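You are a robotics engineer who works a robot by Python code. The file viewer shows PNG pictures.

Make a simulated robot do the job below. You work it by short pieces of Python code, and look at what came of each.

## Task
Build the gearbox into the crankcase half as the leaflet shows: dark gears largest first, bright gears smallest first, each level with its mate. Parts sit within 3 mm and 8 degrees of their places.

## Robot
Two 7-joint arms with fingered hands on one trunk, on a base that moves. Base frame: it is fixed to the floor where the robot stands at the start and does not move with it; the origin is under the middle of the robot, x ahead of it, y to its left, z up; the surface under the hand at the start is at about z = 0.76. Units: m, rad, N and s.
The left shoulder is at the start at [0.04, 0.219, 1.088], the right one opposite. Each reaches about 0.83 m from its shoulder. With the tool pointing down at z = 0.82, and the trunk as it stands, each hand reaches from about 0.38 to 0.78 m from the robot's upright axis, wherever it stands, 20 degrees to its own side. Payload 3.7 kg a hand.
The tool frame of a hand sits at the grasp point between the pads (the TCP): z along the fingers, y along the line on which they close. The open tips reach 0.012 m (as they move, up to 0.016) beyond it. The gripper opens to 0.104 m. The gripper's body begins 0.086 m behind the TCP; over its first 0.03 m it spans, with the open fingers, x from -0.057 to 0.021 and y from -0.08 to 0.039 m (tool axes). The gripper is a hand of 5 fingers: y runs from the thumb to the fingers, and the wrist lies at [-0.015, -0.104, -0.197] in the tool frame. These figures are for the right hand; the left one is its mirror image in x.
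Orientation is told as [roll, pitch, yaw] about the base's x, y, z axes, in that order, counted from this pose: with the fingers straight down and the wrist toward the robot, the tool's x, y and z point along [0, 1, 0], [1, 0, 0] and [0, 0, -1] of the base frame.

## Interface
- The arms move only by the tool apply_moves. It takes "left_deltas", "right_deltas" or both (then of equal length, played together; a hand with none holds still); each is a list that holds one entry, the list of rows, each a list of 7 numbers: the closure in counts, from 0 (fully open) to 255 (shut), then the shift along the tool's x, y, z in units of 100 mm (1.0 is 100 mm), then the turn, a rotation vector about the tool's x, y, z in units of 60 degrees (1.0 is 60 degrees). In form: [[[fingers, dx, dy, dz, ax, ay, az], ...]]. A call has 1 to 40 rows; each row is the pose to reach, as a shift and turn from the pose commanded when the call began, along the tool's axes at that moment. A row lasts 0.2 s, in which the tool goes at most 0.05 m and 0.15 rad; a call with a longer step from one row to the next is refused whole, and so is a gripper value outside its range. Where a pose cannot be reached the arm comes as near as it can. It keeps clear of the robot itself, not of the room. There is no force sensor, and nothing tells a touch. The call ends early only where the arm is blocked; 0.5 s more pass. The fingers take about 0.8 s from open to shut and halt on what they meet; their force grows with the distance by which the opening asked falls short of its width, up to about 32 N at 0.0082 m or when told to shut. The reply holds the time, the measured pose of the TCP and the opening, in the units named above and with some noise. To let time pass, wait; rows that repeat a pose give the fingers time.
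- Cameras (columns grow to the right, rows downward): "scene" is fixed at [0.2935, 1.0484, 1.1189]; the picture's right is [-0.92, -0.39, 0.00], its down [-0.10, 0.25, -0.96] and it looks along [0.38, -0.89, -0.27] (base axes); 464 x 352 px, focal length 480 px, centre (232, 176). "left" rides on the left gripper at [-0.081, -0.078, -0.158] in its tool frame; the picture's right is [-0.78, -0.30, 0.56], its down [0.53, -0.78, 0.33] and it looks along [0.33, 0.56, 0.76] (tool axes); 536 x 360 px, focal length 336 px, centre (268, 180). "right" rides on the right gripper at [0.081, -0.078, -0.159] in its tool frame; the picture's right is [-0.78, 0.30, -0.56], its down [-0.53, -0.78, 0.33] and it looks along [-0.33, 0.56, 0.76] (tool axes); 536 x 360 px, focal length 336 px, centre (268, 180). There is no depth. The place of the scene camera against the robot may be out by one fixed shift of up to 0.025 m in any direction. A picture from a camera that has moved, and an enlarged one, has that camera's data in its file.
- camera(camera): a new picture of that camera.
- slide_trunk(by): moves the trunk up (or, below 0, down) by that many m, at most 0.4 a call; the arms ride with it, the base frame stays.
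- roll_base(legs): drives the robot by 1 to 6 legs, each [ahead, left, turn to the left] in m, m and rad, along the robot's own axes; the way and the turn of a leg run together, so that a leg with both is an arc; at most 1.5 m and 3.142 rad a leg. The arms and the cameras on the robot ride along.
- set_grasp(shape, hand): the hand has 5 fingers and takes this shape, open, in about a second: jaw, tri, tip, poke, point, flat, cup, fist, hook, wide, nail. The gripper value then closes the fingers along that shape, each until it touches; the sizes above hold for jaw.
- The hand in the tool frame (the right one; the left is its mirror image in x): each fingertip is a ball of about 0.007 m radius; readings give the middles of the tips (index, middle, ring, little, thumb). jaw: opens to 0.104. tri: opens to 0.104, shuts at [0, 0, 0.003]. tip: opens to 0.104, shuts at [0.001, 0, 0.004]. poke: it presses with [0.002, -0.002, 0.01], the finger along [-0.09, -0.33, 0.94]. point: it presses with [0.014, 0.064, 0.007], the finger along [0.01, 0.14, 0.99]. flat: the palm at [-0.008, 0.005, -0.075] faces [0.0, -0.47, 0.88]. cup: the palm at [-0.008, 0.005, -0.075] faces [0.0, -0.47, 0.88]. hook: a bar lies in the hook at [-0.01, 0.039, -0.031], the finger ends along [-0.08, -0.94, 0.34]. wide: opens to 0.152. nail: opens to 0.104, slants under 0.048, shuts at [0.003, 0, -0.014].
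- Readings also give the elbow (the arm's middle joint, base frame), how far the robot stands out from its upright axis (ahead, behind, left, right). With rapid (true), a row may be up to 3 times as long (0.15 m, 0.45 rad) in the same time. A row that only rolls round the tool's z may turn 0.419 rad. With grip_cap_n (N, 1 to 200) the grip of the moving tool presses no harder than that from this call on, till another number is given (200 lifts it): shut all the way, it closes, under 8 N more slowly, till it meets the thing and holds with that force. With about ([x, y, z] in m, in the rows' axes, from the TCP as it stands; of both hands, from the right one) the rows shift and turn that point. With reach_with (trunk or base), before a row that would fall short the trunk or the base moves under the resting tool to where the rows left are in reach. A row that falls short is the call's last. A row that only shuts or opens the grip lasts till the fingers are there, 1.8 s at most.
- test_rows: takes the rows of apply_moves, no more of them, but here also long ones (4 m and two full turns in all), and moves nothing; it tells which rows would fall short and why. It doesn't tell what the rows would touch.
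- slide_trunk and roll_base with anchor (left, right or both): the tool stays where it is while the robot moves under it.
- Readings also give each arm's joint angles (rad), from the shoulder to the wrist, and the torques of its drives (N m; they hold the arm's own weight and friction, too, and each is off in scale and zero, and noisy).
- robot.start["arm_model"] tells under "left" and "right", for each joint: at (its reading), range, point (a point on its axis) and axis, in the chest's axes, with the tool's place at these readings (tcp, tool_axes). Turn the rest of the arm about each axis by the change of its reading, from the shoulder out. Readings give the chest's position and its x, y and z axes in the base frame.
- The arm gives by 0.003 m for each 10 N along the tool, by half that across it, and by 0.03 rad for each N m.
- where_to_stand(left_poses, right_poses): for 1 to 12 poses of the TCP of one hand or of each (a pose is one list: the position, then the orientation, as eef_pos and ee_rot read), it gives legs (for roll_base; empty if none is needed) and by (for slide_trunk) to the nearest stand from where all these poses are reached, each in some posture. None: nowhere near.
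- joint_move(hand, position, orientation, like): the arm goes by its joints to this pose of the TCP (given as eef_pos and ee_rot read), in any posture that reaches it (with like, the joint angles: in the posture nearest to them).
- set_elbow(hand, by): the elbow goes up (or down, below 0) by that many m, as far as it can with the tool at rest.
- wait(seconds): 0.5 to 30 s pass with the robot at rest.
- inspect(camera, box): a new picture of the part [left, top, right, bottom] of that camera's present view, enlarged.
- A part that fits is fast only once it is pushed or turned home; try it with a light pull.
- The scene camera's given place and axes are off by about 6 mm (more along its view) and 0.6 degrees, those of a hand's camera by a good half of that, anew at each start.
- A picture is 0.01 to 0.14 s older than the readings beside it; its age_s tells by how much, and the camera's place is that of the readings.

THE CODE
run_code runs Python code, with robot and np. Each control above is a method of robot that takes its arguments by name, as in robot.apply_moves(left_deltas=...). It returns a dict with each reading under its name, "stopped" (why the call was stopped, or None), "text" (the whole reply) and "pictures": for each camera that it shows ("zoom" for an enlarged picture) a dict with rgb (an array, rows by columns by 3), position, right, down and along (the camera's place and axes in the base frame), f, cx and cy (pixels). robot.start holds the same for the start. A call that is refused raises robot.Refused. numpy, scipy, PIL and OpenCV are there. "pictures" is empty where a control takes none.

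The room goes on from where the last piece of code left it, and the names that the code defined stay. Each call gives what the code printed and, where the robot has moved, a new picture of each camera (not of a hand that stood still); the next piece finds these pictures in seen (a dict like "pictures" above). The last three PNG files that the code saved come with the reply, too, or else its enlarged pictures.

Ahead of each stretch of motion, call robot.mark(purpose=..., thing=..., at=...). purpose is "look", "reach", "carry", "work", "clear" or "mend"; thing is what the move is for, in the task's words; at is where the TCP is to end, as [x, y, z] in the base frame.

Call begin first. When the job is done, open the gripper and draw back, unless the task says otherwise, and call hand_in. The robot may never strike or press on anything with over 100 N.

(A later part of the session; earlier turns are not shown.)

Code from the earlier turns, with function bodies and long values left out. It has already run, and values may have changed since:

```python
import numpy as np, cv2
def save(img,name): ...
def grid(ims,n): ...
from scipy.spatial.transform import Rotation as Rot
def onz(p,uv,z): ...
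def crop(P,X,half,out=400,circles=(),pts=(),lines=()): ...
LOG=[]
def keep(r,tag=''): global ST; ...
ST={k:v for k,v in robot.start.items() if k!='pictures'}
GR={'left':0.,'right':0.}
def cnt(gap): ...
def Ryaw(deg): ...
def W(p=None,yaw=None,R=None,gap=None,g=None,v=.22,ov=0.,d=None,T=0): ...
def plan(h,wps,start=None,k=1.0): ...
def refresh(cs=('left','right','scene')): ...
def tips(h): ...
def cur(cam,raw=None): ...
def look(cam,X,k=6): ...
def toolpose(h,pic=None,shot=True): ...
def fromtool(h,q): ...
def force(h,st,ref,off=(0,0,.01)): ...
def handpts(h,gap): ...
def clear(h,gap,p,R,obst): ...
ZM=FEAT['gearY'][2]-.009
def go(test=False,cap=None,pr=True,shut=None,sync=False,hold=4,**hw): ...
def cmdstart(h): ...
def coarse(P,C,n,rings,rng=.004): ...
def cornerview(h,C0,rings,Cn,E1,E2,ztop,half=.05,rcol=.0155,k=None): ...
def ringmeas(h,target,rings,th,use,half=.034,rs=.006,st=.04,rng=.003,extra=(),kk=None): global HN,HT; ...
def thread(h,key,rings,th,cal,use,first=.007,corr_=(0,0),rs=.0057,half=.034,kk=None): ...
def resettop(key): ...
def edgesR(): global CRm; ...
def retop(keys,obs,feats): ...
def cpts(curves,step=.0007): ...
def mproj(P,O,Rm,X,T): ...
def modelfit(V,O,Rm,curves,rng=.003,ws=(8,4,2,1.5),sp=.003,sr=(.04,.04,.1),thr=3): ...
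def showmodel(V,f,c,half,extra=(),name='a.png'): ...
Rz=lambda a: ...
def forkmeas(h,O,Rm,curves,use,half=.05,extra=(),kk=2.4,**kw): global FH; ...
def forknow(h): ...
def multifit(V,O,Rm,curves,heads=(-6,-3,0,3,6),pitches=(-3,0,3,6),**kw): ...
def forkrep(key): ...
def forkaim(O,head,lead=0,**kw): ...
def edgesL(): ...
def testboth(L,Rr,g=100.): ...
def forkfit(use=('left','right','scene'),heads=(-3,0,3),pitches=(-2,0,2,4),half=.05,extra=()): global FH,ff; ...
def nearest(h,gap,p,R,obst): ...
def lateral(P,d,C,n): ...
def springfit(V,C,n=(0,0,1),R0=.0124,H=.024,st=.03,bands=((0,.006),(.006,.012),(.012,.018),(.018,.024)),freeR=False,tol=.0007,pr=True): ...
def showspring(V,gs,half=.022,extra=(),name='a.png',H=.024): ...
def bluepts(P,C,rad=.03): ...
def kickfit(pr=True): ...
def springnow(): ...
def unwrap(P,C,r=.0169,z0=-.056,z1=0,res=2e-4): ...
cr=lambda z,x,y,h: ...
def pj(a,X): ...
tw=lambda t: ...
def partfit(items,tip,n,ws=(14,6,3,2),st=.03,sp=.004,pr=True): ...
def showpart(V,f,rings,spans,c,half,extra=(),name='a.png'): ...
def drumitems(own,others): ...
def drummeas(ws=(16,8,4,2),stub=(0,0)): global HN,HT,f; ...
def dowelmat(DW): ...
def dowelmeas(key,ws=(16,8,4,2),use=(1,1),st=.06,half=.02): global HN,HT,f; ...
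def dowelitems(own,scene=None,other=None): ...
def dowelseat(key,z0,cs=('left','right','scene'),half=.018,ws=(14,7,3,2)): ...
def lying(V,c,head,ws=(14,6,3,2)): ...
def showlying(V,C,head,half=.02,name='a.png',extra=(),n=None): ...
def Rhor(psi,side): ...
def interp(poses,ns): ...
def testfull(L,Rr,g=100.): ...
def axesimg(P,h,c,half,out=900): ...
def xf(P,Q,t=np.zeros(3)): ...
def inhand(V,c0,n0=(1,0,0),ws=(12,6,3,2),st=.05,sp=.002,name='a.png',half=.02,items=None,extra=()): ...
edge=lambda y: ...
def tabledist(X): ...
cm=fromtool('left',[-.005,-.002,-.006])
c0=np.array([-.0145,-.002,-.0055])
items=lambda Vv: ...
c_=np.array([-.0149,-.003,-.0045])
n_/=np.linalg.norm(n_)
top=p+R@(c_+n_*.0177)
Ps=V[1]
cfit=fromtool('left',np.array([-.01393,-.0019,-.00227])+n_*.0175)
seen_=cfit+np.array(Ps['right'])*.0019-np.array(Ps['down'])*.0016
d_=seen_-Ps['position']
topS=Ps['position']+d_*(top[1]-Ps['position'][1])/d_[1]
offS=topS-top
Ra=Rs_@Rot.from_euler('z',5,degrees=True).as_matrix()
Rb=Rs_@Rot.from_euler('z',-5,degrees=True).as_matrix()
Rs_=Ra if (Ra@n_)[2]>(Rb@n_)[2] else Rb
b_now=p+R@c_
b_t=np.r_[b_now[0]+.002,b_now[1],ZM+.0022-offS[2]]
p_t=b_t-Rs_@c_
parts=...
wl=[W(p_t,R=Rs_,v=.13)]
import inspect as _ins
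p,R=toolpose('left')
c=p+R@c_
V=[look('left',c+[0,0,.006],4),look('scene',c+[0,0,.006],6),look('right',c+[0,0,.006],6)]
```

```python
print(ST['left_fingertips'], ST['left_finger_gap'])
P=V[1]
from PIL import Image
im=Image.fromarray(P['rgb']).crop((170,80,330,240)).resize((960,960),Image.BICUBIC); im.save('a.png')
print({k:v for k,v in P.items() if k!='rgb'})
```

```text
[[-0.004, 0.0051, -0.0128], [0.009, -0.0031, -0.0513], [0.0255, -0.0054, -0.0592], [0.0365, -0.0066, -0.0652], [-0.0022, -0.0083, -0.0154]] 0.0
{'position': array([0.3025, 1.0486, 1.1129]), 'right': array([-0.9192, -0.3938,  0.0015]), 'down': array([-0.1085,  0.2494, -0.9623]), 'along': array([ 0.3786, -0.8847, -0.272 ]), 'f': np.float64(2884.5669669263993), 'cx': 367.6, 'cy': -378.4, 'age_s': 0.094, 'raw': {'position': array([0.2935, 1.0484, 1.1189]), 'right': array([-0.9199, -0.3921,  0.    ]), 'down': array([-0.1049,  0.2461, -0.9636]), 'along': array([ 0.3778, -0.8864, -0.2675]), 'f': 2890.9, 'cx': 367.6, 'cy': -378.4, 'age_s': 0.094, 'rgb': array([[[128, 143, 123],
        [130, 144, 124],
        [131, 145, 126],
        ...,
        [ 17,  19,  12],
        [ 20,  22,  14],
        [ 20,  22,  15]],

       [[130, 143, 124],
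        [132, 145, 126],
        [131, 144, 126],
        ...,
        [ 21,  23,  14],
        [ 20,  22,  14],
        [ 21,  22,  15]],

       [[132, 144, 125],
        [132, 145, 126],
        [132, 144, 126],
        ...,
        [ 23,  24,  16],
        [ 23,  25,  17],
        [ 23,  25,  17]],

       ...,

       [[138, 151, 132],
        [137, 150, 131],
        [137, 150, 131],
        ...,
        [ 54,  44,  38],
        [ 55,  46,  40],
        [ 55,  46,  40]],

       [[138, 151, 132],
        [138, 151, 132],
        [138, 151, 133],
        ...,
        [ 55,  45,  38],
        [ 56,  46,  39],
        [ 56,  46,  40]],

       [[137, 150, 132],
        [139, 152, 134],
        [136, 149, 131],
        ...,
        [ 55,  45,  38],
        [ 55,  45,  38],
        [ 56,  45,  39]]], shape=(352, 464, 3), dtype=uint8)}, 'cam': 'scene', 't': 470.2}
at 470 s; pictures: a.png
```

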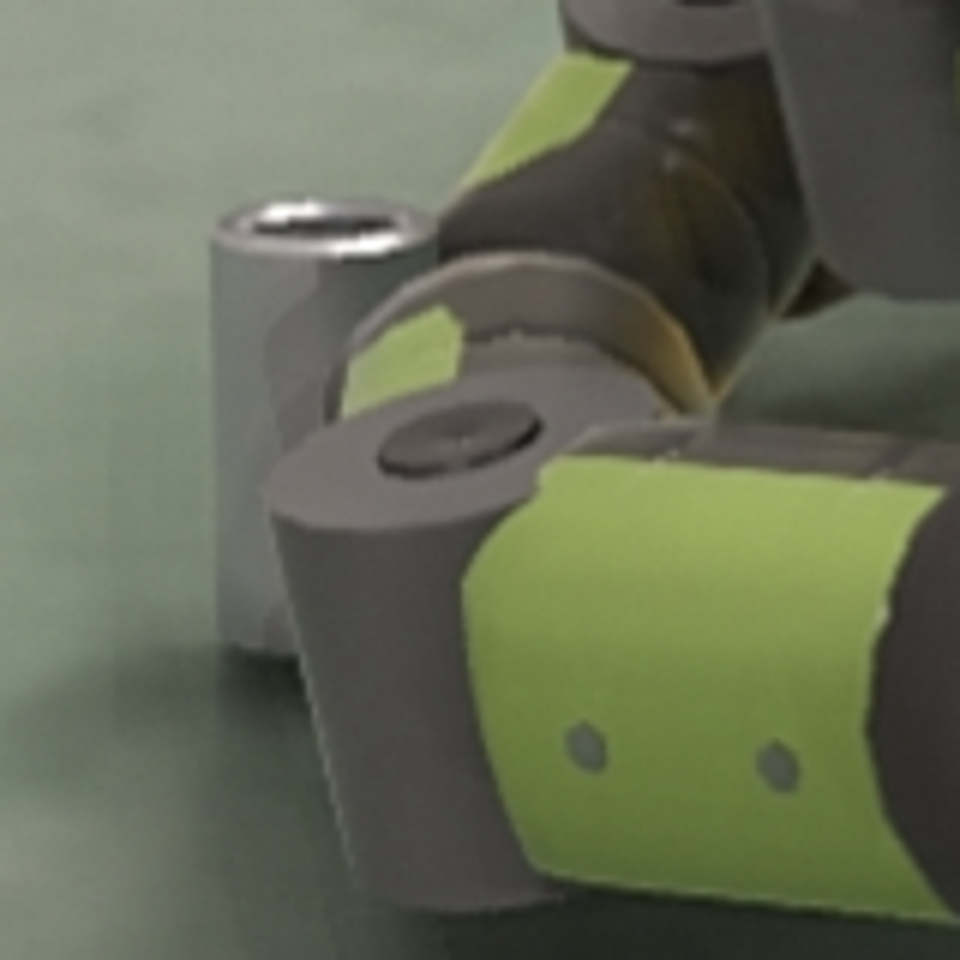

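```python
Ps=V[1]
c0=np.array([.603,.44,ZM])
top=onz(Ps,np.array([170+325/6,80+228/6]),ZM+.018); print(top*1000)
bot=onz(Ps,np.array([170+330/6,80+640/6]),ZM); print(bot*1000)
print(np.linalg.norm(top-Ps['position'])/Ps['f']*(437-212)/6*1000)
print(ST['right_fingertips'],ST['right_finger_gap'],ST['right_shape'])
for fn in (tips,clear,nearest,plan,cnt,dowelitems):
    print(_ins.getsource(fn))
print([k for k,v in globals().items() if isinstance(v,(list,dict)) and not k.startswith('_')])
```

```text
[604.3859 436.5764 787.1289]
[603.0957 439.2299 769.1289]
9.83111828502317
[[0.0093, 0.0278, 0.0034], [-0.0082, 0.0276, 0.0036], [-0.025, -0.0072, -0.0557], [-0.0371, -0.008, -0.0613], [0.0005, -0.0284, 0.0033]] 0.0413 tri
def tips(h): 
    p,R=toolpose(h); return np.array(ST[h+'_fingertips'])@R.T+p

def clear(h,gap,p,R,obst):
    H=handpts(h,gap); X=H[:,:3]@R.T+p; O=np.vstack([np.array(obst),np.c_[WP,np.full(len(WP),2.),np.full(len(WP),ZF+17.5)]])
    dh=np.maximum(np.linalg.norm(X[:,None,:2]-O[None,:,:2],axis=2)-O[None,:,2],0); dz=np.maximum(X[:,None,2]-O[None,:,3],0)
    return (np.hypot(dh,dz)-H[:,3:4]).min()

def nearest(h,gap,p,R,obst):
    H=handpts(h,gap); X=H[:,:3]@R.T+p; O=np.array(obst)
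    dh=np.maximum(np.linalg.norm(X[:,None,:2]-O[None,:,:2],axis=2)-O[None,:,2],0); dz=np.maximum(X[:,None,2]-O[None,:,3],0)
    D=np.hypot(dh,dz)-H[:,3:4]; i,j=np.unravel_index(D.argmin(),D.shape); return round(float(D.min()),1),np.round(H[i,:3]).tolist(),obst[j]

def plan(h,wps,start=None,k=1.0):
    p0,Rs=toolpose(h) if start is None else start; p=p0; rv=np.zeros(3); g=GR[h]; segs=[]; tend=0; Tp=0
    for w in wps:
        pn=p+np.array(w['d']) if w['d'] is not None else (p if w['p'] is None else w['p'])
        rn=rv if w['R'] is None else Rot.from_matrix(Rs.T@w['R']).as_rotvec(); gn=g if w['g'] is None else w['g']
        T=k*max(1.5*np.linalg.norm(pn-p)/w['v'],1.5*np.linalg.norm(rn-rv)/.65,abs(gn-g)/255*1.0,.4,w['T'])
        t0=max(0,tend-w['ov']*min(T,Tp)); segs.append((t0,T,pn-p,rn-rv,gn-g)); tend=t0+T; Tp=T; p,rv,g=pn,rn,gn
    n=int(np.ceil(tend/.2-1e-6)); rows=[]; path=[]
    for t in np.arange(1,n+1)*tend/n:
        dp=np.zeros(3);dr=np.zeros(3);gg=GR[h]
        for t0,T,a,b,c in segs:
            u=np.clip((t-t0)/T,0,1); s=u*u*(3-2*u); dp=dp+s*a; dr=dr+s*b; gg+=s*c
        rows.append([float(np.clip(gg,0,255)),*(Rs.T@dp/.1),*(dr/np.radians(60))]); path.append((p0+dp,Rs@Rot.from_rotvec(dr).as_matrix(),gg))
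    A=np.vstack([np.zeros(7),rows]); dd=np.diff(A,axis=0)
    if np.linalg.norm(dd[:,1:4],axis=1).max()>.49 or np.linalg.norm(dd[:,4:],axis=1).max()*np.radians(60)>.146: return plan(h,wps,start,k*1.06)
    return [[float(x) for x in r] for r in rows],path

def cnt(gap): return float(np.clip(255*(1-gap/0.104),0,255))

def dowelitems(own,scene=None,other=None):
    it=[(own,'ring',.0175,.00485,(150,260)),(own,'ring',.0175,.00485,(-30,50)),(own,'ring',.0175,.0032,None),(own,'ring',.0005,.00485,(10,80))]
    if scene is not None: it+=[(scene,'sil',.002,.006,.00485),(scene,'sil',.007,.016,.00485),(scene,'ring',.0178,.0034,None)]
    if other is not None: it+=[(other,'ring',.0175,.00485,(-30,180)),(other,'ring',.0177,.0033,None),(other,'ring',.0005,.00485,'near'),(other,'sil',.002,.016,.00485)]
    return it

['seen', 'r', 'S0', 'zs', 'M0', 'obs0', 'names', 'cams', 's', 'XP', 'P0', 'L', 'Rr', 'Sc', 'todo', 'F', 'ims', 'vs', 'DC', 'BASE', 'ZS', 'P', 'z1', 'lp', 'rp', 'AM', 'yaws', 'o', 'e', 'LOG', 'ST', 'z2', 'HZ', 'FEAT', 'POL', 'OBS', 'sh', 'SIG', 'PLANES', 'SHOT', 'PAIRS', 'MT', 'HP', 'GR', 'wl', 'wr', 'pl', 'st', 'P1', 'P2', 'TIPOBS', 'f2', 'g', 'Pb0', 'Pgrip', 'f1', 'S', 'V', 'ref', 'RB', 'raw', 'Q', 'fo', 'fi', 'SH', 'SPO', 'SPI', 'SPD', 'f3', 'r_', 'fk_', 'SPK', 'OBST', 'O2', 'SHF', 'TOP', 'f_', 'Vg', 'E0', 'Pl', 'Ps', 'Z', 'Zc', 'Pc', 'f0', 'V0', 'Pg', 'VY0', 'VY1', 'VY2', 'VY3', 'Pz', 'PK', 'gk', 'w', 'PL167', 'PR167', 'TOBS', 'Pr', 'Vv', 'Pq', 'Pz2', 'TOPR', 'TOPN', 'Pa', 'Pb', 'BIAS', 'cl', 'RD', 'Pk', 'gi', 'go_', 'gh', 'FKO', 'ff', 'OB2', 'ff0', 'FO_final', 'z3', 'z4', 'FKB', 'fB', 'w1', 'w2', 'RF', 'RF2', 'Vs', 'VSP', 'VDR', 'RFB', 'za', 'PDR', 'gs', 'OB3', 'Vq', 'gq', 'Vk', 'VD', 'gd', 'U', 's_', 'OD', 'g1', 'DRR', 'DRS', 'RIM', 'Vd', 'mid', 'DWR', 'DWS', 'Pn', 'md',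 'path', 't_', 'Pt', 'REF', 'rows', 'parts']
at 470 s; pictures: none, as the robot has not moved
```

```python
last=None
for tag,d in LOG:
    for h in('left','right'):
        if h+'_finger_gap' in d and d[h+'_finger_gap']<.02:
            t=np.round(np.array(d[h+'_fingertips'])[[0,1,4]]*1000,1).tolist()
            key=(h,d[h+'_shape'],round(d[h+'_finger_gap'],3))
            if key!=last: print(d['time_s'],tag,key,t, np.round(np.array(d[h+'_eef_pos'])*1000).tolist())
            last=key
```

```text
15.2 move ('left', 'tri', 0.018) [[-7.3, 13.2, 4.2], [9.3, 14.6, 3.9], [-0.9, -14.8, 2.0]] [625.0, 151.0, 806.0]
18.5 move ('left', 'tri', 0.004) [[-8.8, 9.7, 3.8], [8.4, 10.2, 4.6], [-0.9, -6.4, 2.7]] [630.0, 149.0, 804.0]
20.0 move ('left', 'tri', 0.007) [[-8.8, 9.7, 3.8], [8.6, 11.1, 4.1], [-1.0, -10.4, 3.1]] [636.0, 144.0, 805.0]
21.8 move ('left', 'tri', 0.008) [[-8.8, 9.7, 3.8], [8.6, 11.1, 4.1], [-0.2, -6.5, 1.0]] [630.0, 148.0, 802.0]
23.8 move ('left', 'tri', 0.01) [[-9.5, 10.7, 4.1], [8.6, 11.1, 4.1], [-1.4, -12.1, 1.9]] [639.0, 136.0, 816.0]
25.7 move ('left', 'tri', 0.008) [[-9.5, 10.7, 4.1], [8.6, 11.1, 4.1], [0.2, -13.6, 3.4]] [638.0, 137.0, 810.0]
26.9 move ('left', 'tri', 0.009) [[-8.8, 12.7, 4.2], [8.6, 11.1, 4.1], [-0.2, -15.7, 3.7]] [642.0, 135.0, 810.0]
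57.4 move ('left', 'tri', 0.01) [[-8.7, 7.8, 2.9], [8.5, 12.2, 4.5], [0.5, -12.8, 3.4]] [620.0, 108.0, 876.0]
69.5 grip ('left', 'tri', 0.007) [[-9.3, 8.5, 3.5], [8.6, 11.2, 4.3], [0.5, -15.0, 3.1]] [834.0, 440.0, 858.0]
75.3 move ('left', 'tri', 0.006) [[-9.6, 7.4, 3.6], [8.4, 10.2, 3.9], [-0.1, -10.6, 3.1]] [624.0, 151.0, 888.0]
87.1 grip ('right', 'tri', 0.002) [[8.9, 10.0, 4.1], [-9.2, 1.0, 3.6], [-0.1, -6.4, 2.1]] [781.0, -85.0, 841.0]
91.4 move ('right', 'tri', 0.0) [[8.9, 10.0, 4.1], [-9.0, 0.5, 4.1], [1.4, -6.7, 2.6]] [666.0, 132.0, 867.0]
103.9 grip ('right', 'tri', 0.008) [[8.7, 10.1, 3.8], [-8.5, 4.5, 3.6], [0.3, -14.7, 2.2]] [764.0, -243.0, 860.0]
108.7 move ('right', 'tri', 0.006) [[7.9, 10.2, 3.3], [-8.0, 6.7, 4.5], [0.3, -14.7, 2.2]] [614.0, 66.0, 891.0]
125.8 move ('left', 'tri', 0.0) [[-8.5, 3.3, 4.0], [9.4, 3.9, 2.8], [-0.2, -5.1, 2.2]] [616.0, 66.0, 891.0]
180.4 move ('right', 'tri', 0.0) [[9.3, 2.9, 4.6], [-9.0, 2.7, 3.8], [0.2, -5.1, 3.7]] [626.0, 113.0, 877.0]
256.1 move ('left', 'tri', 0.01) [[-7.7, 10.2, 4.1], [8.9, 11.9, 4.2], [0.0, -14.0, 3.9]] [689.0, 409.0, 781.0]
259.6 move ('left', 'tri', 0.011) [[-8.9, 9.9, 3.9], [8.9, 11.9, 4.2], [0.0, -14.0, 3.9]] [666.0, 129.0, 870.0]
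261.5 move ('left', 'tri', 0.01) [[-8.9, 9.9, 3.9], [8.9, 11.9, 4.2], [0.0, -14.0, 3.9]] [669.0, 132.0, 869.0]
322.4 move ('left', 'tri', 0.007) [[-8.7, 11.0, 4.0], [9.1, 13.3, 3.7], [0.0, -10.8, 2.8]] [705.0, 516.0, 781.0]
330.5 move ('left', 'tri', 0.006) [[-9.0, 10.2, 3.2], [8.0, 12.8, 3.6], [0.2, -11.8, 4.6]] [666.0, 128.0, 866.0]
400.2 move ('right', 'tri', 0.018) [[8.9, 17.3, 4.0], [-9.4, 16.3, 4.3], [-0.3, -17.0, 2.8]] [599.0, -53.0, 787.0]
402.4 move ('right', 'tri', 0.019) [[8.9, 17.3, 4.0], [-9.3, 16.4, 4.1], [1.0, -17.3, 3.2]] [614.0, 66.0, 900.0]
438.6 move ('left', 'tip', 0.005) [[-0.8, 8.1, 3.6], [8.6, -2.8, -54.5], [0.3, -13.3, 2.7]] [766.0, 367.0, 786.0]
441.8 move ('left', 'tip', 0.004) [[-1.4, 7.3, 4.5], [9.0, -4.0, -55.0], [0.3, -13.3, 2.7]] [718.0, 162.0, 835.0]
444.3 move ('left', 'tip', 0.005) [[-1.9, 8.6, 3.5], [9.0, -4.0, -55.0], [0.1, -13.3, 2.9]] [713.0, 163.0, 826.0]
454.9 move ('left', 'tip', 0.0) [[-2.1, 6.4, 4.6], [8.4, -3.9, -47.2], [0.2, -5.3, 3.6]] [584.0, 573.0, 787.0]
459.6 move ('left', 'nail', 0.016) [[-3.0, 15.3, -14.8], [9.0, -4.0, -46.7], [-1.3, -16.2, -15.5]] [586.0, 595.0, 764.0]
460.5 move ('left', 'nail', 0.015) [[-3.0, 15.3, -14.8], [9.0, -4.0, -46.7], [-1.3, -16.2, -15.5]] [586.0, 594.0, 761.0]
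462.0 grip ('left', 'nail', 0.006) [[-3.7, 8.3, -14.2], [7.9, -4.2, -54.4], [-2.9, -12.0, -16.5]] [585.0, 592.0, 760.0]
463.6 move ('left', 'nail', 0.005) [[-3.7, 8.3, -14.2], [7.8, -2.9, -57.6], [-2.5, -11.4, -16.1]] [586.0, 594.0, 806.0]
468.7 move ('left', 'nail', 0.001) [[-4.2, 6.4, -14.2], [7.8, -2.9, -57.6], [-2.9, -10.0, -16.0]] [605.0, 440.0, 858.0]
470.2 move ('left', 'nail', 0.0) [[-4.0, 5.1, -12.8], [9.0, -3.1, -51.3], [-2.2, -8.3, -15.4]] [607.0, 441.0, 781.0]
at 470 s; pictures: none, as the robot has not moved
```

```python
p,R=toolpose('left')
D2=np.array([.6040,.4375,ZM])
wl=[W(p-R[:,2]*.028,v=.10),W([.590,.4375,.865],v=.16,ov=.35),W([.602,.4375,.850],R=Ryaw(8),ov=.45)]
pl=go(test=True,left=wl)
for pp,RR,g in pl['left'][1]:
    cam=pp+RR@[-.081,-.078,-.158]; wr_=pp+RR@[.015,-.104,-.197]
    H=handpts('left',0); X=H[:,:3]@RR.T+pp*1000
    dd=np.hypot(np.maximum(np.linalg.norm(X[:,:2]-D2[:2]*1000,axis=1)-4.85,0),np.maximum(X[:,2]-787.1,0))-H[:,3]
    print(np.round(pp*1000),'cam',np.round(cam*1000),'edge',round(edge(cam[1])*1000),'wrist',np.round(wr_*1000),'low',round((X[:,2]-H[:,3]).min()),'dowel',round(dd.min(),1))
print(ST['left_joint angles'])
```

```text
26 rows every row is in reach
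[595. 438. 784.] cam [414. 484. 731.] edge 494 wrist [391. 515. 830.] low 768 dowel -2.9
[581. 436. 793.] cam [400. 482. 740.] edge 494 wrist [377. 513. 839.] low 777 dowel 9.2
[584. 437. 818.] cam [403. 483. 765.] edge 494 wrist [380. 514. 865.] low 802 dowel 19.3
[588. 437. 848.] cam [407. 483. 795.] edge 494 wrist [383. 514. 895.] low 832 dowel 46.2
[590. 437. 865.] cam [408. 480. 813.] edge 494 wrist [385. 512. 913.] low 849 dowel 62.3
[590. 438. 864.] cam [406. 474. 816.] edge 493 wrist [384. 507. 915.] low 849 dowel 62.4
[591. 438. 864.] cam [404. 465. 820.] edge 492 wrist [384. 501. 918.] low 849 dowel 62.1
[591. 438. 863.] cam [402. 454. 825.] edge 491 wrist [383. 494. 922.] low 848 dowel 61.7
[592. 438. 863.] cam [400. 441. 832.] edge 490 wrist [384. 485. 928.] low 848 dowel 61.3
[592. 438. 862.] cam [400. 427. 841.] edge 488 wrist [385. 476. 935.] low 848 dowel 60.8
[593. 438. 861.] cam [401. 413. 852.] edge 486 wrist [387. 467. 943.] low 847 dowel 60.3
[594. 438. 860.] cam [404. 398. 864.] edge 485 wrist [391. 457. 952.] low 847 dowel 59.7
[595. 438. 859.] cam [409. 384. 877.] edge 483 wrist [397. 449. 962.] low 846 dowel 59.1
[595. 438. 858.] cam [416. 371. 892.] edge 482 wrist [404. 441. 972.] low 845 dowel 58.5
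[596. 438. 857.] cam [426. 360. 908.] edge 481 wrist [412. 435. 983.] low 844 dowel 57.4
[597. 438. 856.] cam [437. 351. 923.] edge 480 wrist [421. 430. 994.] low 843 dowel 56.3
[598. 438. 855.] cam [449. 344. 938.] edge 479 wrist [ 431.  427. 1004.] low 842 dowel 55.3
[599. 438. 854.] cam [463. 340. 952.] edge 478 wrist [ 442.  425. 1013.] low 841 dowel 54.4
[599. 438. 853.] cam [476. 338. 965.] edge 478 wrist [ 453.  425. 1021.] low 840 dowel 53.7
[600. 438. 853.] cam [490. 337. 977.] edge 478 wrist [ 463.  427. 1029.] low 840 dowel 53.1
[600. 438. 852.] cam [502. 338. 986.] edge 478 wrist [ 472.  429. 1034.] low 839 dowel 52.6
[601. 438. 851.] cam [514. 340. 994.] edge 478 wrist [ 481.  431. 1039.] low 839 dowel 52.2
[601. 438. 851.] cam [ 523.  342. 1000.] edge 479 wrist [ 487.  434. 1043.] low 839 dowel 51.9
[602. 438. 850.] cam [ 530.  344. 1005.] edge 479 wrist [ 493.  436. 1045.] low 839 dowel 51.7
[602. 438. 850.] cam [ 534.  346. 1007.] edge 479 wrist [ 496.  437. 1047.] low 838 dowel 51.5
[602. 438. 850.] cam [ 536.  346. 1008.] edge 479 wrist [ 497.  438. 1047.] low 838 dowel 51.5
[0.778, 1.292, -1.778, 1.909, -1.621, -0.766, 1.316]
at 470 s; pictures: scene
```

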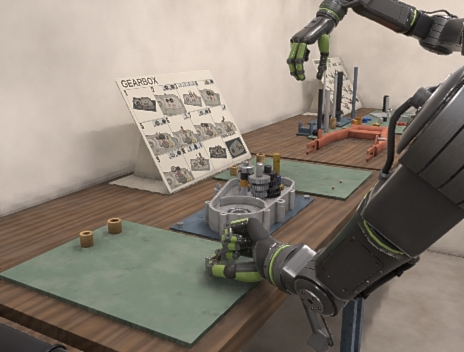

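```python
robot.mark(purpose="mend",thing="second dowel",at=[0.602,0.4375,0.828])
wl=[W(p-R[:,2]*.028,v=.10),W([.590,.4375,.860],v=.16,ov=.3),W([.602,.4375,.828],R=Ryaw(8),ov=.45)]
r=go(left=wl)
r=keep(robot.set_grasp(shape='tri',hand='left'),'shape'); GR['left']=0.; refresh(('left','right'))
ct=D2+[0,0,.0175]
V=[look('left',ct-[0,0,.006],5),look('scene',ct-[0,0,.006],6)]
for i,P in enumerate(V): save(P['rgb'],f'v{i}.png')
print(ST['left_fingertips'], toolpose('left')[0])
```

```text
left t 476.3 n 26 at [604.66 438.51 829.46] rpy [-0.51 -0.04  8.03] err [2.66 1.01 1.46] [-0.5  -0.11  0.03] gap 0.0 stopped None
[[-0.0067, 0.0571, 0.002], [0.0086, 0.055, 0.0037], [0.0248, -0.0068, -0.056], [0.0363, -0.0084, -0.0641], [-0.001, -0.0562, 0.0029]] [0.6045 0.4385 0.8295]
at 477 s; pictures: scene, left, v0.png, v1.png
```

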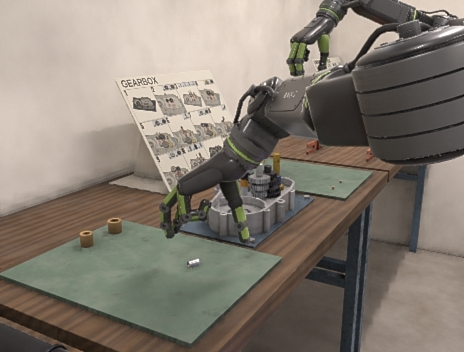

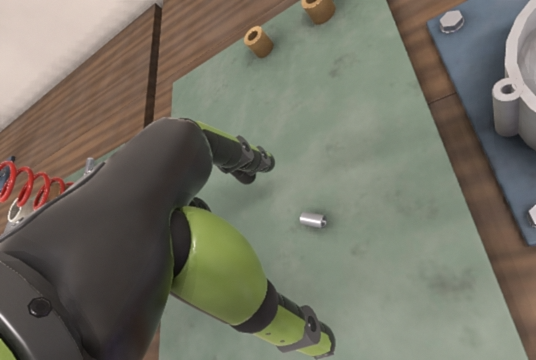

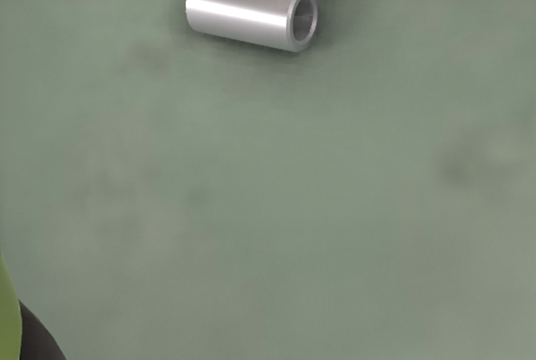

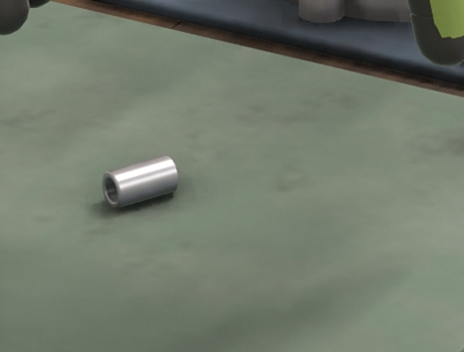

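```python
Pb=cur('left'); c=onz(Pb,np.array([313.,220.]),ZM+.00485); print(c*1000)
V=[look('left',c,6),look('scene',c,6)]
# heading guess from ends
a=onz(Pb,np.array([301.,218.]),ZM+.00485); b=onz(Pb,np.array([324.,222.]),ZM+.00485); hd=np.degrees(np.arctan2(*(a-b)[[1,0]])); print(hd)
for VV in ([V[0]],[V[1]],V):
    print(lying(VV,c,hd,ws=(25,14,6,3,2)))
CL2,hd2,_=lying([V[0]],c,hd,ws=(25,14,6,3,2))
showlying(V,CL2,hd2)
```

```text
[631.9412 436.2562 773.9789]
58.90787004494234
(array([0.6318, 0.4361, 0.774 ]), np.float64(58.20722838937101), [0.7, 0.59, 0.49])
(array([0.631 , 0.4358, 0.774 ]), np.float64(57.09971057480363), [0.93, 0.19, 0.38])
(array([0.6313, 0.4355, 0.774 ]), np.float64(58.215435216150745), [0.35, 1.11, 0.86, 0.83, 0.28, 0.72])
at 477 s; pictures: a.png
```

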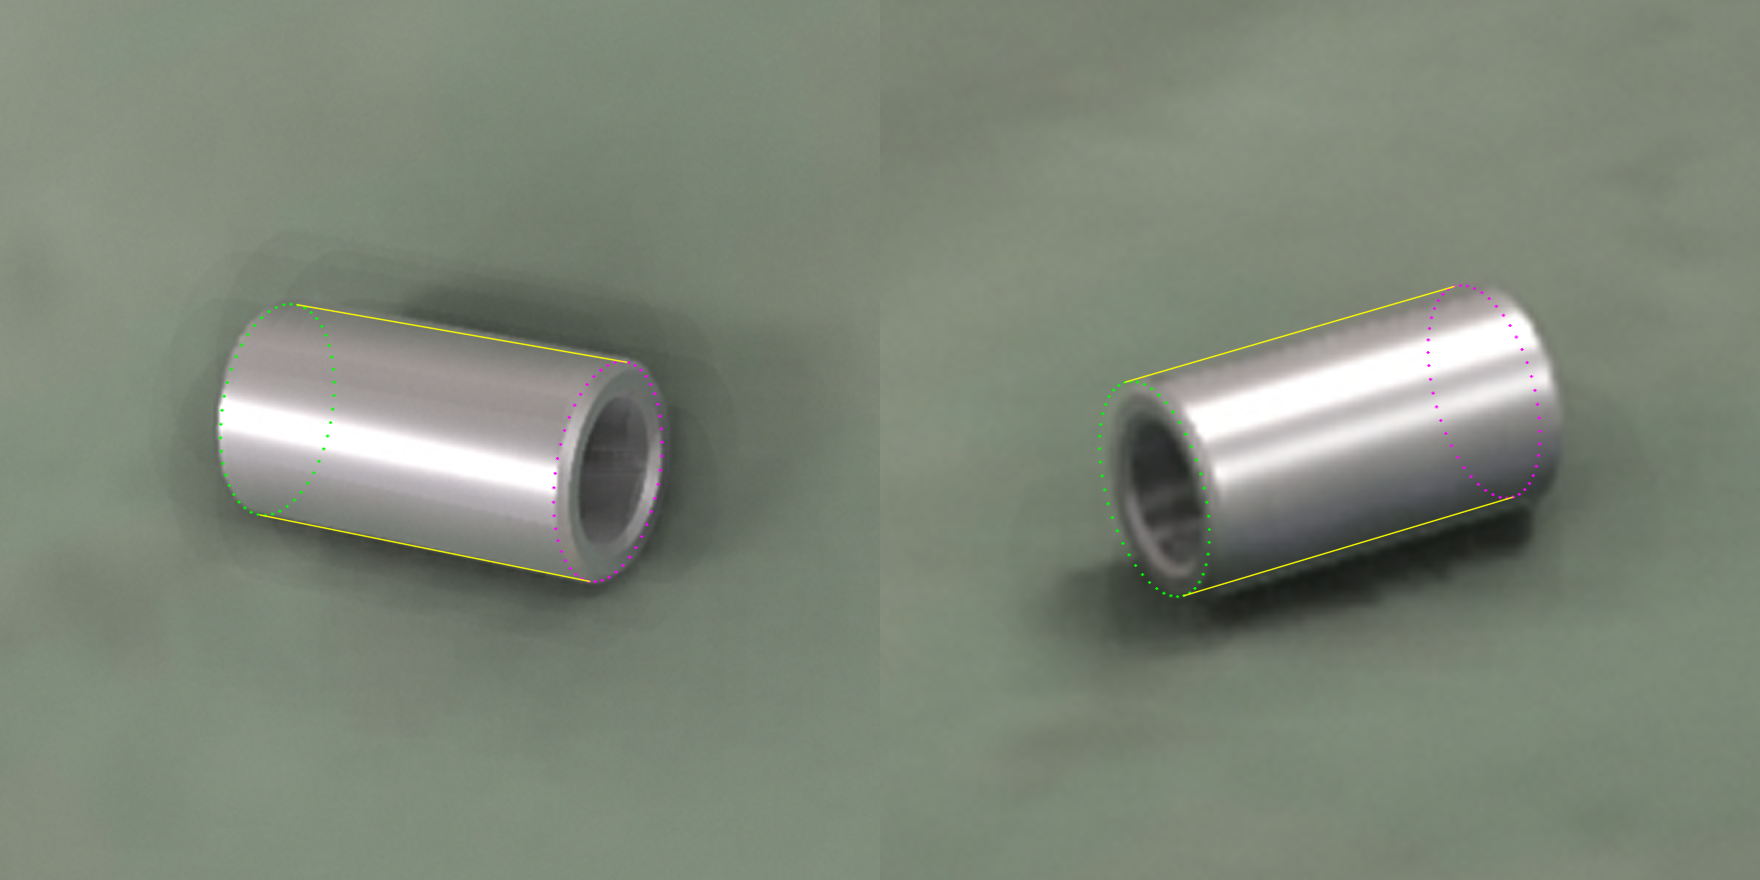

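```python
al=5.
Rp=Ryaw(hd2-90)@Rot.from_euler('y',-al,degrees=True).as_matrix()
print('tool x',Rp[:,0])   # +x side must go down
pin=np.array([-.003,-.0007,-.015])     # middle of the ball centres
nd=np.array([np.cos(np.radians(hd2)),np.sin(np.radians(hd2)),0])
Ppin=CL2+nd*.0035; Ppin[2]=ZM+.007
pp=Ppin-Rp@pin; print(pp*1000)
for psi in (10,20,30):
    Rs_=Rhor(psi,1)@Rot.from_euler('y',9,degrees=True).as_matrix(); print(psi,np.round(Rs_[:,2],2))
    ps=np.array([.596,.436,ZM+.0125+.003])-Rs_@pin
    p,R=toolpose('left')
    poses=[(pp+[0,0,.02],Rp),(pp,Rp),(pp+[0,0,.03],Rp),(ps+[0,0,.06],Rs_),(ps,Rs_)]
    print(np.degrees(Rot.from_matrix(Rp.T@Rs_).magnitude()))
```

```text
tool x [ 0.5248  0.8467 -0.0872]
[635.1716 440.113  760.9245]
10 [0.97 0.17 0.16]
111.61418693308342
20 [0.93 0.34 0.16]
108.85171883860544
30 [0.86 0.49 0.16]
106.67455492989315
at 477 s; pictures: none, as the robot has not moved
```

```python
for psi in (10,20,30):
    Rs_=Rhor(psi,1)@Rot.from_euler('y',-9,degrees=True).as_matrix(); print(psi,np.round(Rs_[:,2],2),'dowel axis',np.round(Rs_@Rp.T@nd,3))
    ps=np.array([.596,.436,ZM+.0125+.003])-Rs_@pin
    p,R=toolpose('left')
    poses=[(p,R),(pp+[0,0,.02],Rp),(pp,Rp),(pp+[0,0,.03],Rp),(ps+[0,0,.06],Rs_),(ps,Rs_)]
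    print(np.degrees(Rot.from_matrix(Rp.T@Rs_).magnitude()))
    L_=interp(poses,[7,2,2,16,3])
    p0,Rs=cmdstart('left')
    rows=[[200.,*(Rs.T@(a-p0)/.1),*(Rot.from_matrix(Rs.T@b).as_rotvec()/np.radians(60))] for a,b in L_]
    print(robot.test_rows(left_deltas=[[[float(x) for x in r_] for r_ in rows]])['text'].split('\n')[0])
    for a,b in L_[10::3]:
        cam=a+b@[-.081,-.078,-.158]; print('  ',np.round(a*1000),'cam',np.round(cam*1000),'edge',round(edge(cam[1])*1000))
```

```text
10 [ 0.97  0.17 -0.16] dowel axis [0.069 0.012 0.998]
96.23798157018979
every row is in reach
   [635. 440. 791.] cam [534. 424. 955.] edge 488
   [631. 440. 801.] cam [491. 415. 933.] edge 487
   [626. 439. 811.] cam [456. 416. 902.] edge 487
   [622. 439. 821.] cam [433. 428. 866.] edge 488
   [617. 439. 832.] cam [423. 448. 831.] edge 490
   [613. 438. 842.] cam [427. 475. 799.] edge 493
   [611. 438. 805.] cam [431. 485. 750.] edge 494
20 [ 0.93  0.34 -0.16] dowel axis [0.066 0.024 0.998]
92.56918701080856
every row is in reach
   [635. 440. 791.] cam [534. 424. 955.] edge 488
   [631. 440. 801.] cam [493. 409. 935.] edge 486
   [626. 440. 811.] cam [460. 404. 905.] edge 485
   [621. 440. 821.] cam [436. 409. 870.] edge 486
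   [617. 440. 832.] cam [424. 424. 833.] edge 488
   [612. 441. 842.] cam [423. 447. 800.] edge 490
   [611. 441. 805.] cam [425. 456. 750.] edge 491
30 [ 0.86  0.49 -0.16] dowel axis [0.06  0.035 0.998]
89.6426793114078
every row is in reach
   [635. 440. 791.] cam [534. 424. 955.] edge 488
   [630. 441. 801.] cam [496. 404. 936.] edge 485
   [626. 441. 811.] cam [464. 392. 907.] edge 484
   [621. 442. 821.] cam [441. 391. 873.] edge 484
   [616. 442. 832.] cam [427. 400. 836.] edge 485
   [611. 443. 842.] cam [423. 418. 801.] edge 487
   [610. 443. 805.] cam [424. 426. 750.] edge 488
at 477 s; pictures: scene
```

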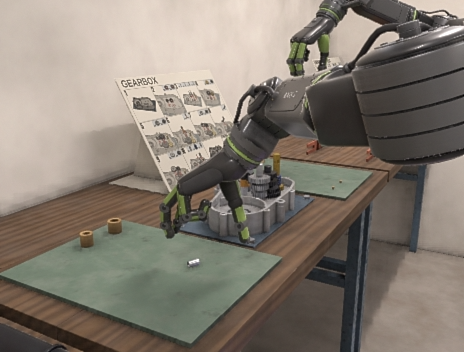

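```python
robot.mark(purpose="mend",thing="second dowel",at=[float(x) for x in np.round(pp,4)])
r=keep(robot.set_grasp(shape='nail',hand='left'),'shape'); GR['left']=0.; refresh(('left','right'))
r=go(left=[W(pp+[0,0,.035],R=Rp,g=207.),W(pp+[0,0,.005],v=.08,ov=.3)])
print(ST['left_fingertips'])
V=[look('left',CL2+[0,0,.004],4),look('scene',CL2+[0,0,.004],6)]
T_=tips('left')[[0,4]]; print(T_*1000)
mid=T_.mean(0); e2=np.cross([0,0,1],nd); print('mid-dowel along',(mid-CL2)@nd*1000,'across',(mid-CL2)@e2*1000,'z',(mid[2]-ZM)*1000)
showlying(V,CL2,hd2,half=.028,extra=[(t,.007,(P_['position']-t)/np.linalg.norm(P_['position']-t)) for t in T_ for P_ in V[:1]])
print(lying([V[0]],CL2,hd2))
```

```text
left t 481.1 n 11 at [632.06 442.71 765.93] rpy [ -4.69   0.14 -31.73] err [-3.11  2.6   0.01] [ 0.34 -0.04  0.06] gap 0.0221 stopped None
[[-0.002, 0.016, -0.014], [0.0094, -0.0027, -0.0475], [0.0248, -0.0067, -0.0563], [0.036, -0.0082, -0.0619], [-0.0009, -0.0198, -0.0152]]
[[645.2503 433.5598 780.0113]
 [615.4324 453.4032 781.2061]]
mid-dowel along 5.499477685398737 across 5.180175120492649 z 11.47983556406329
(array([0.6303, 0.4369, 0.774 ]), np.float64(58.276903208974474), [0.71, 0.58, 0.41])
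at 481 s; pictures: scene, left, a.png
```

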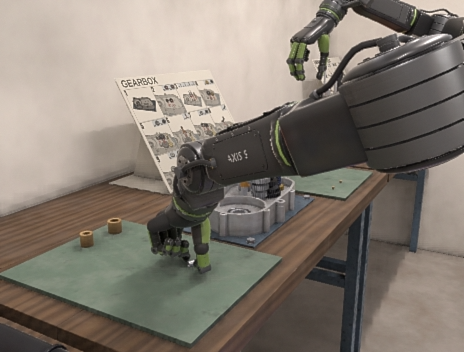

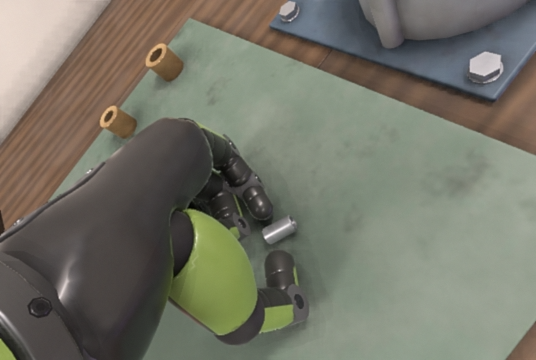

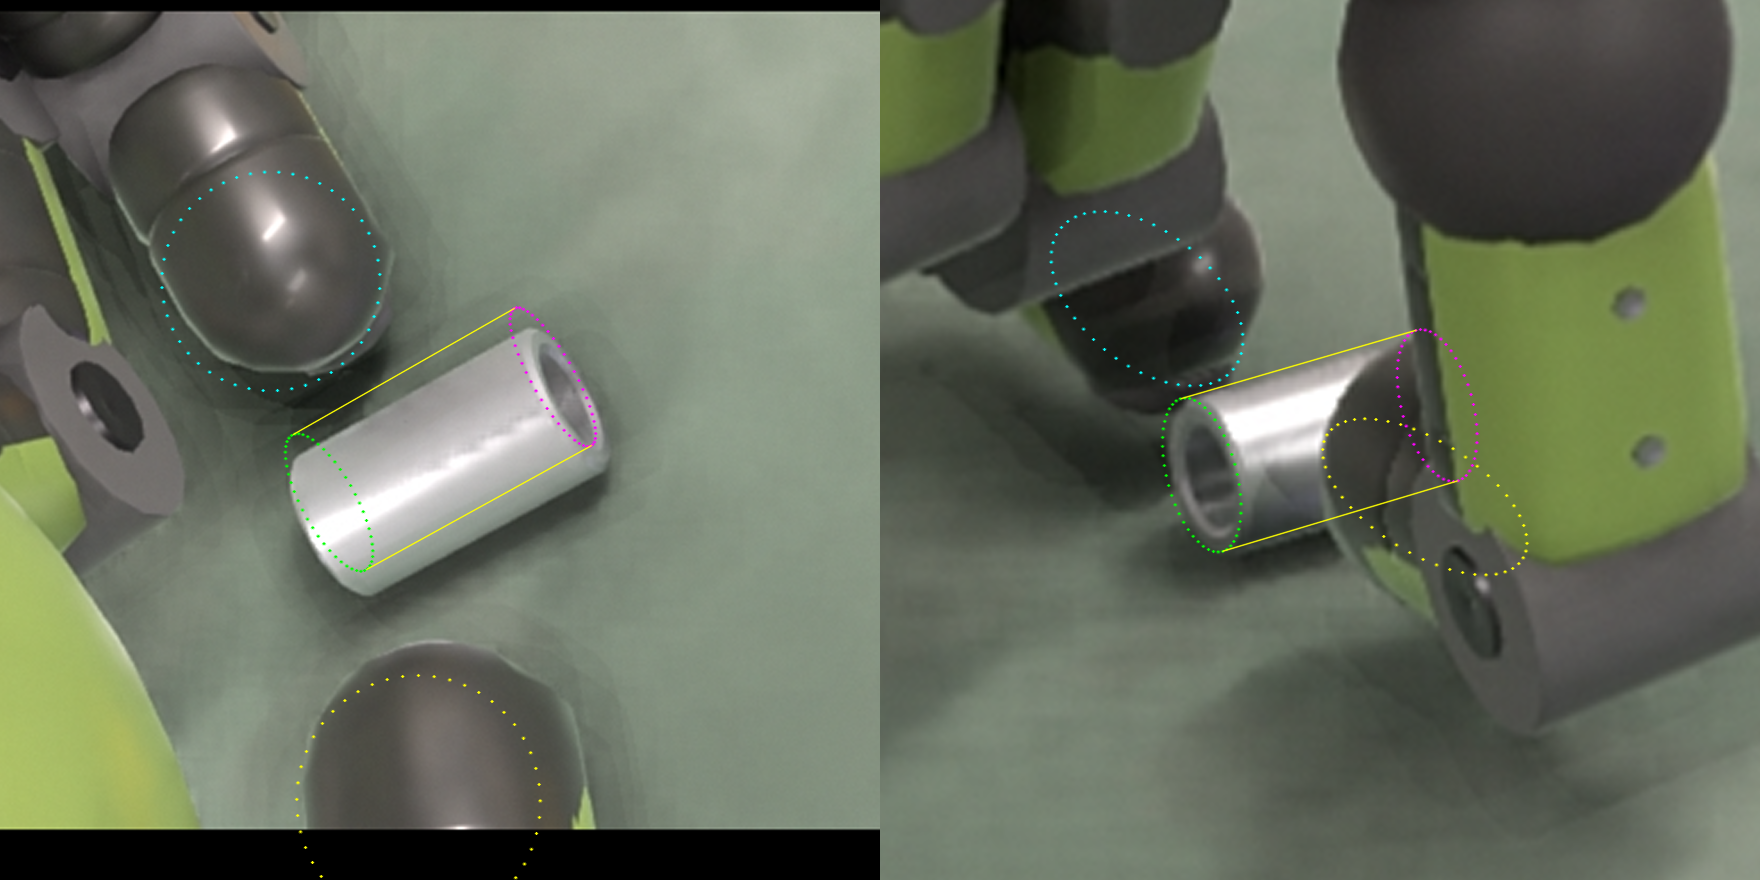

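```python
CL3,hd3,_=lying([V[0]],CL2,hd2)
d=-((mid-CL3)@nd-.0038)*nd-((mid-CL3)@e2-.0006)*e2; print(d*1000)
ref=dict(ST)
r=go(left=[W(d=d+[0,0,-.001],g=214.,v=.05),W(d=[0,0,-.0048],v=.03,ov=.3)])
print(force('left',ST,ref)); print(ST['left_fingertips'])
V=[look('left',CL3+[0,0,.002],4),look('scene',CL3+[0,0,.004],6)]
CL4,hd4,m_=lying([V[0]],CL3,hd3); print(CL4*1000,hd4,m_)
T_=tips('left')[[0,4]]; mid=T_.mean(0); print('mid-dowel along',(mid-CL4)@nd*1000,'across',(mid-CL4)@e2*1000,'z',(T_[:,2]-ZM)*1000)
showlying(V,CL4,hd4,half=.028,extra=[(t,.007,(P_['position']-t)/np.linalg.norm(P_['position']-t)) for t in T_ for P_ in V[:1]])
```

```text
[ 1.4522 -3.0401 -0.    ]
left t 482.1 n 4 at [634.49 438.91 761.36] rpy [ -4.78   0.12 -31.77] err [ 0.98 -0.77  1.23] [-0.08  0.03 -0.04] gap 0.017 stopped None
(array([-0. ,  0. , -1.6]), array([-0.57,  0.55,  0.03, -0.33,  0.19,  0.08, -0.1 ]))
[[-0.0025, 0.0151, -0.0136], [0.0086, -0.0043, -0.0464], [0.0249, -0.0071, -0.056], [0.036, -0.0082, -0.0619], [-0.002, -0.0159, -0.0147]]
[630.869  436.7202 773.9789] 57.86588750168838 [0.67, 0.66, 0.55]
mid-dowel along 2.7019943515573313 across -1.555526384380645 z [5.9608 7.0818]
at 482 s; pictures: scene, left, a.png
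```

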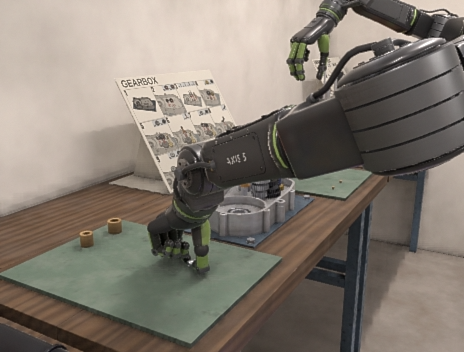

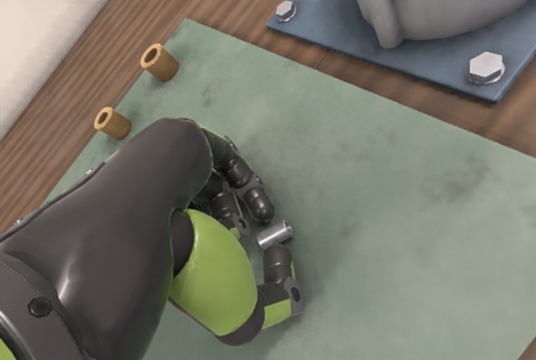

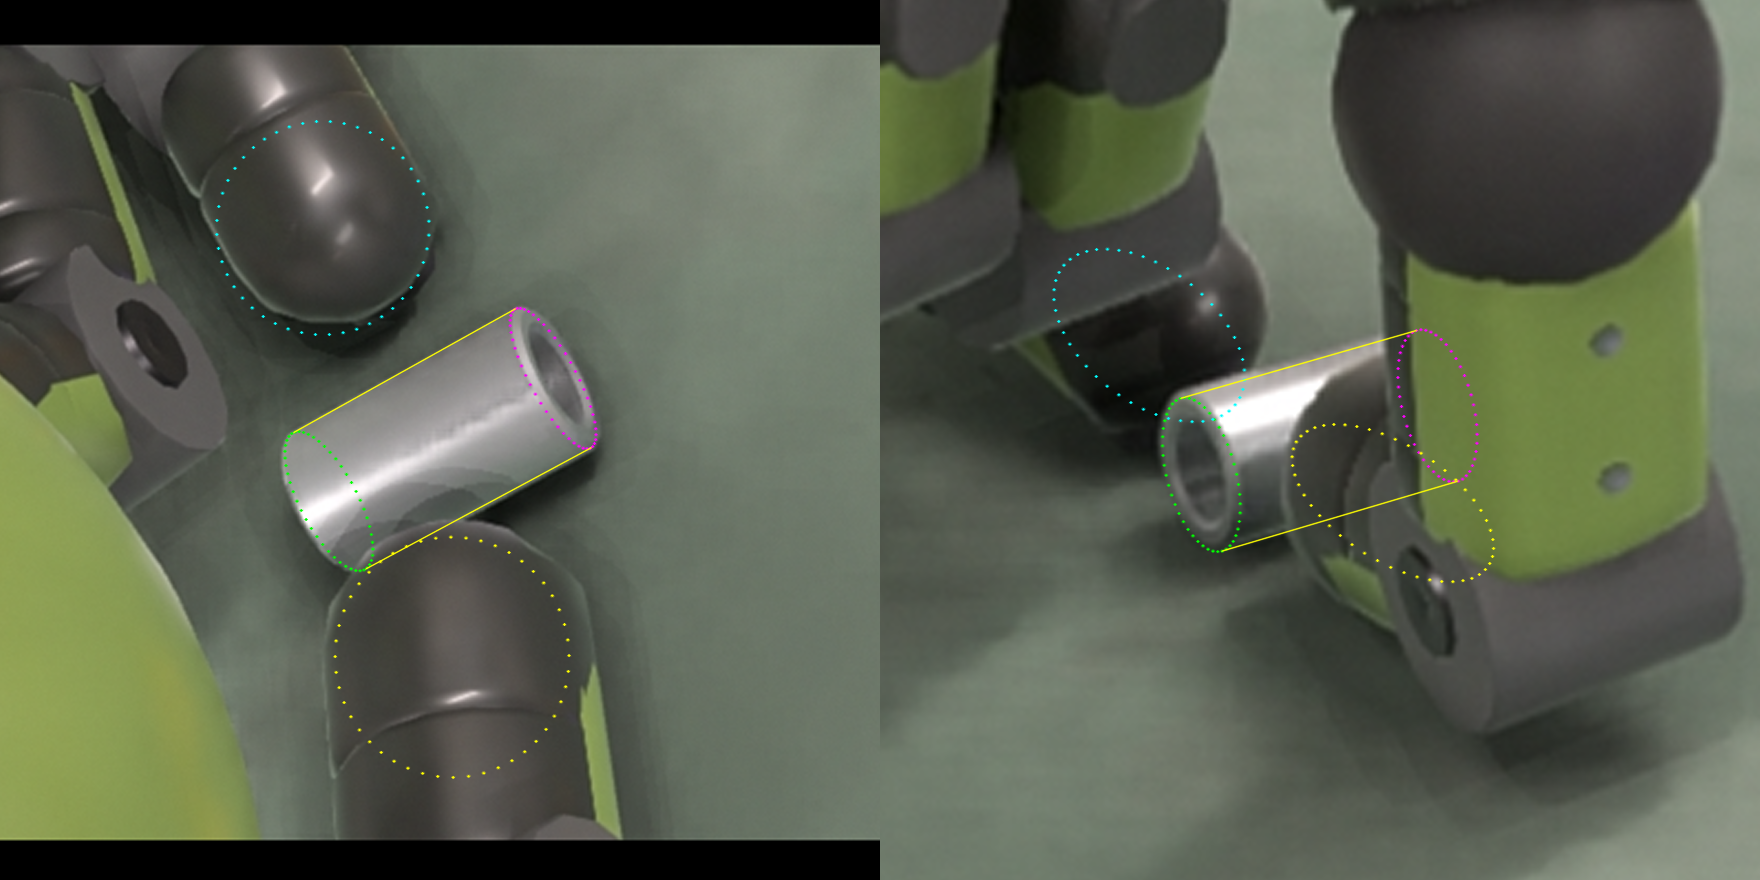

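```python
ref2=dict(ST)
r=go(left=[W(d=nd*.001+e2*.001+[0,0,-.0015],v=.03)],shut='left',hold=2,cap=2)
print(force('left',ST,ref)); print(ST['left_fingertips'])
V=[look('left',CL4+[0,0,.002],4),look('scene',CL4+[0,0,.004],6)]
CL5,hd5,m_=lying([V[0]],CL4,hd4); print(CL5*1000,hd5,m_)
T_=tips('left')[[0,4]]; mid=T_.mean(0); print('mid-dowel along',(mid-CL5)@nd*1000,'across',(mid-CL5)@e2*1000,'z',(T_[:,2]-ZM)*1000, 'dist',np.linalg.norm(T_[0]-T_[1])*1000)
showlying(V,CL5,hd5,half=.024)
```

```text
left t 483.9 n 2 at [634.54 439.74 760.15] rpy [ -4.74  -0.06 -31.65] err [ 0.37 -0.54  0.28] [-0.07 -0.17  0.13] gap 0.0076 stopped None
(array([-1.4,  0.8, -3.5]), array([ 0.22, -0.05, -0.08, -0.27,  0.14,  0.01, -0.12]))
[[-0.0039, 0.0079, -0.014], [0.008, -0.0045, -0.0499], [0.0248, -0.0068, -0.0586], [0.0372, -0.0079, -0.0637], [-0.0015, -0.0137, -0.0165]]
[630.2718 436.5136 773.9789] 57.386755816317425 [1.01, 0.32, 0.46]
mid-dowel along 3.5548717139315174 across 0.9832010649825339 z [5.2992 7.5709] dist 21.876242821837618
at 484 s; pictures: scene, left, a.png
```

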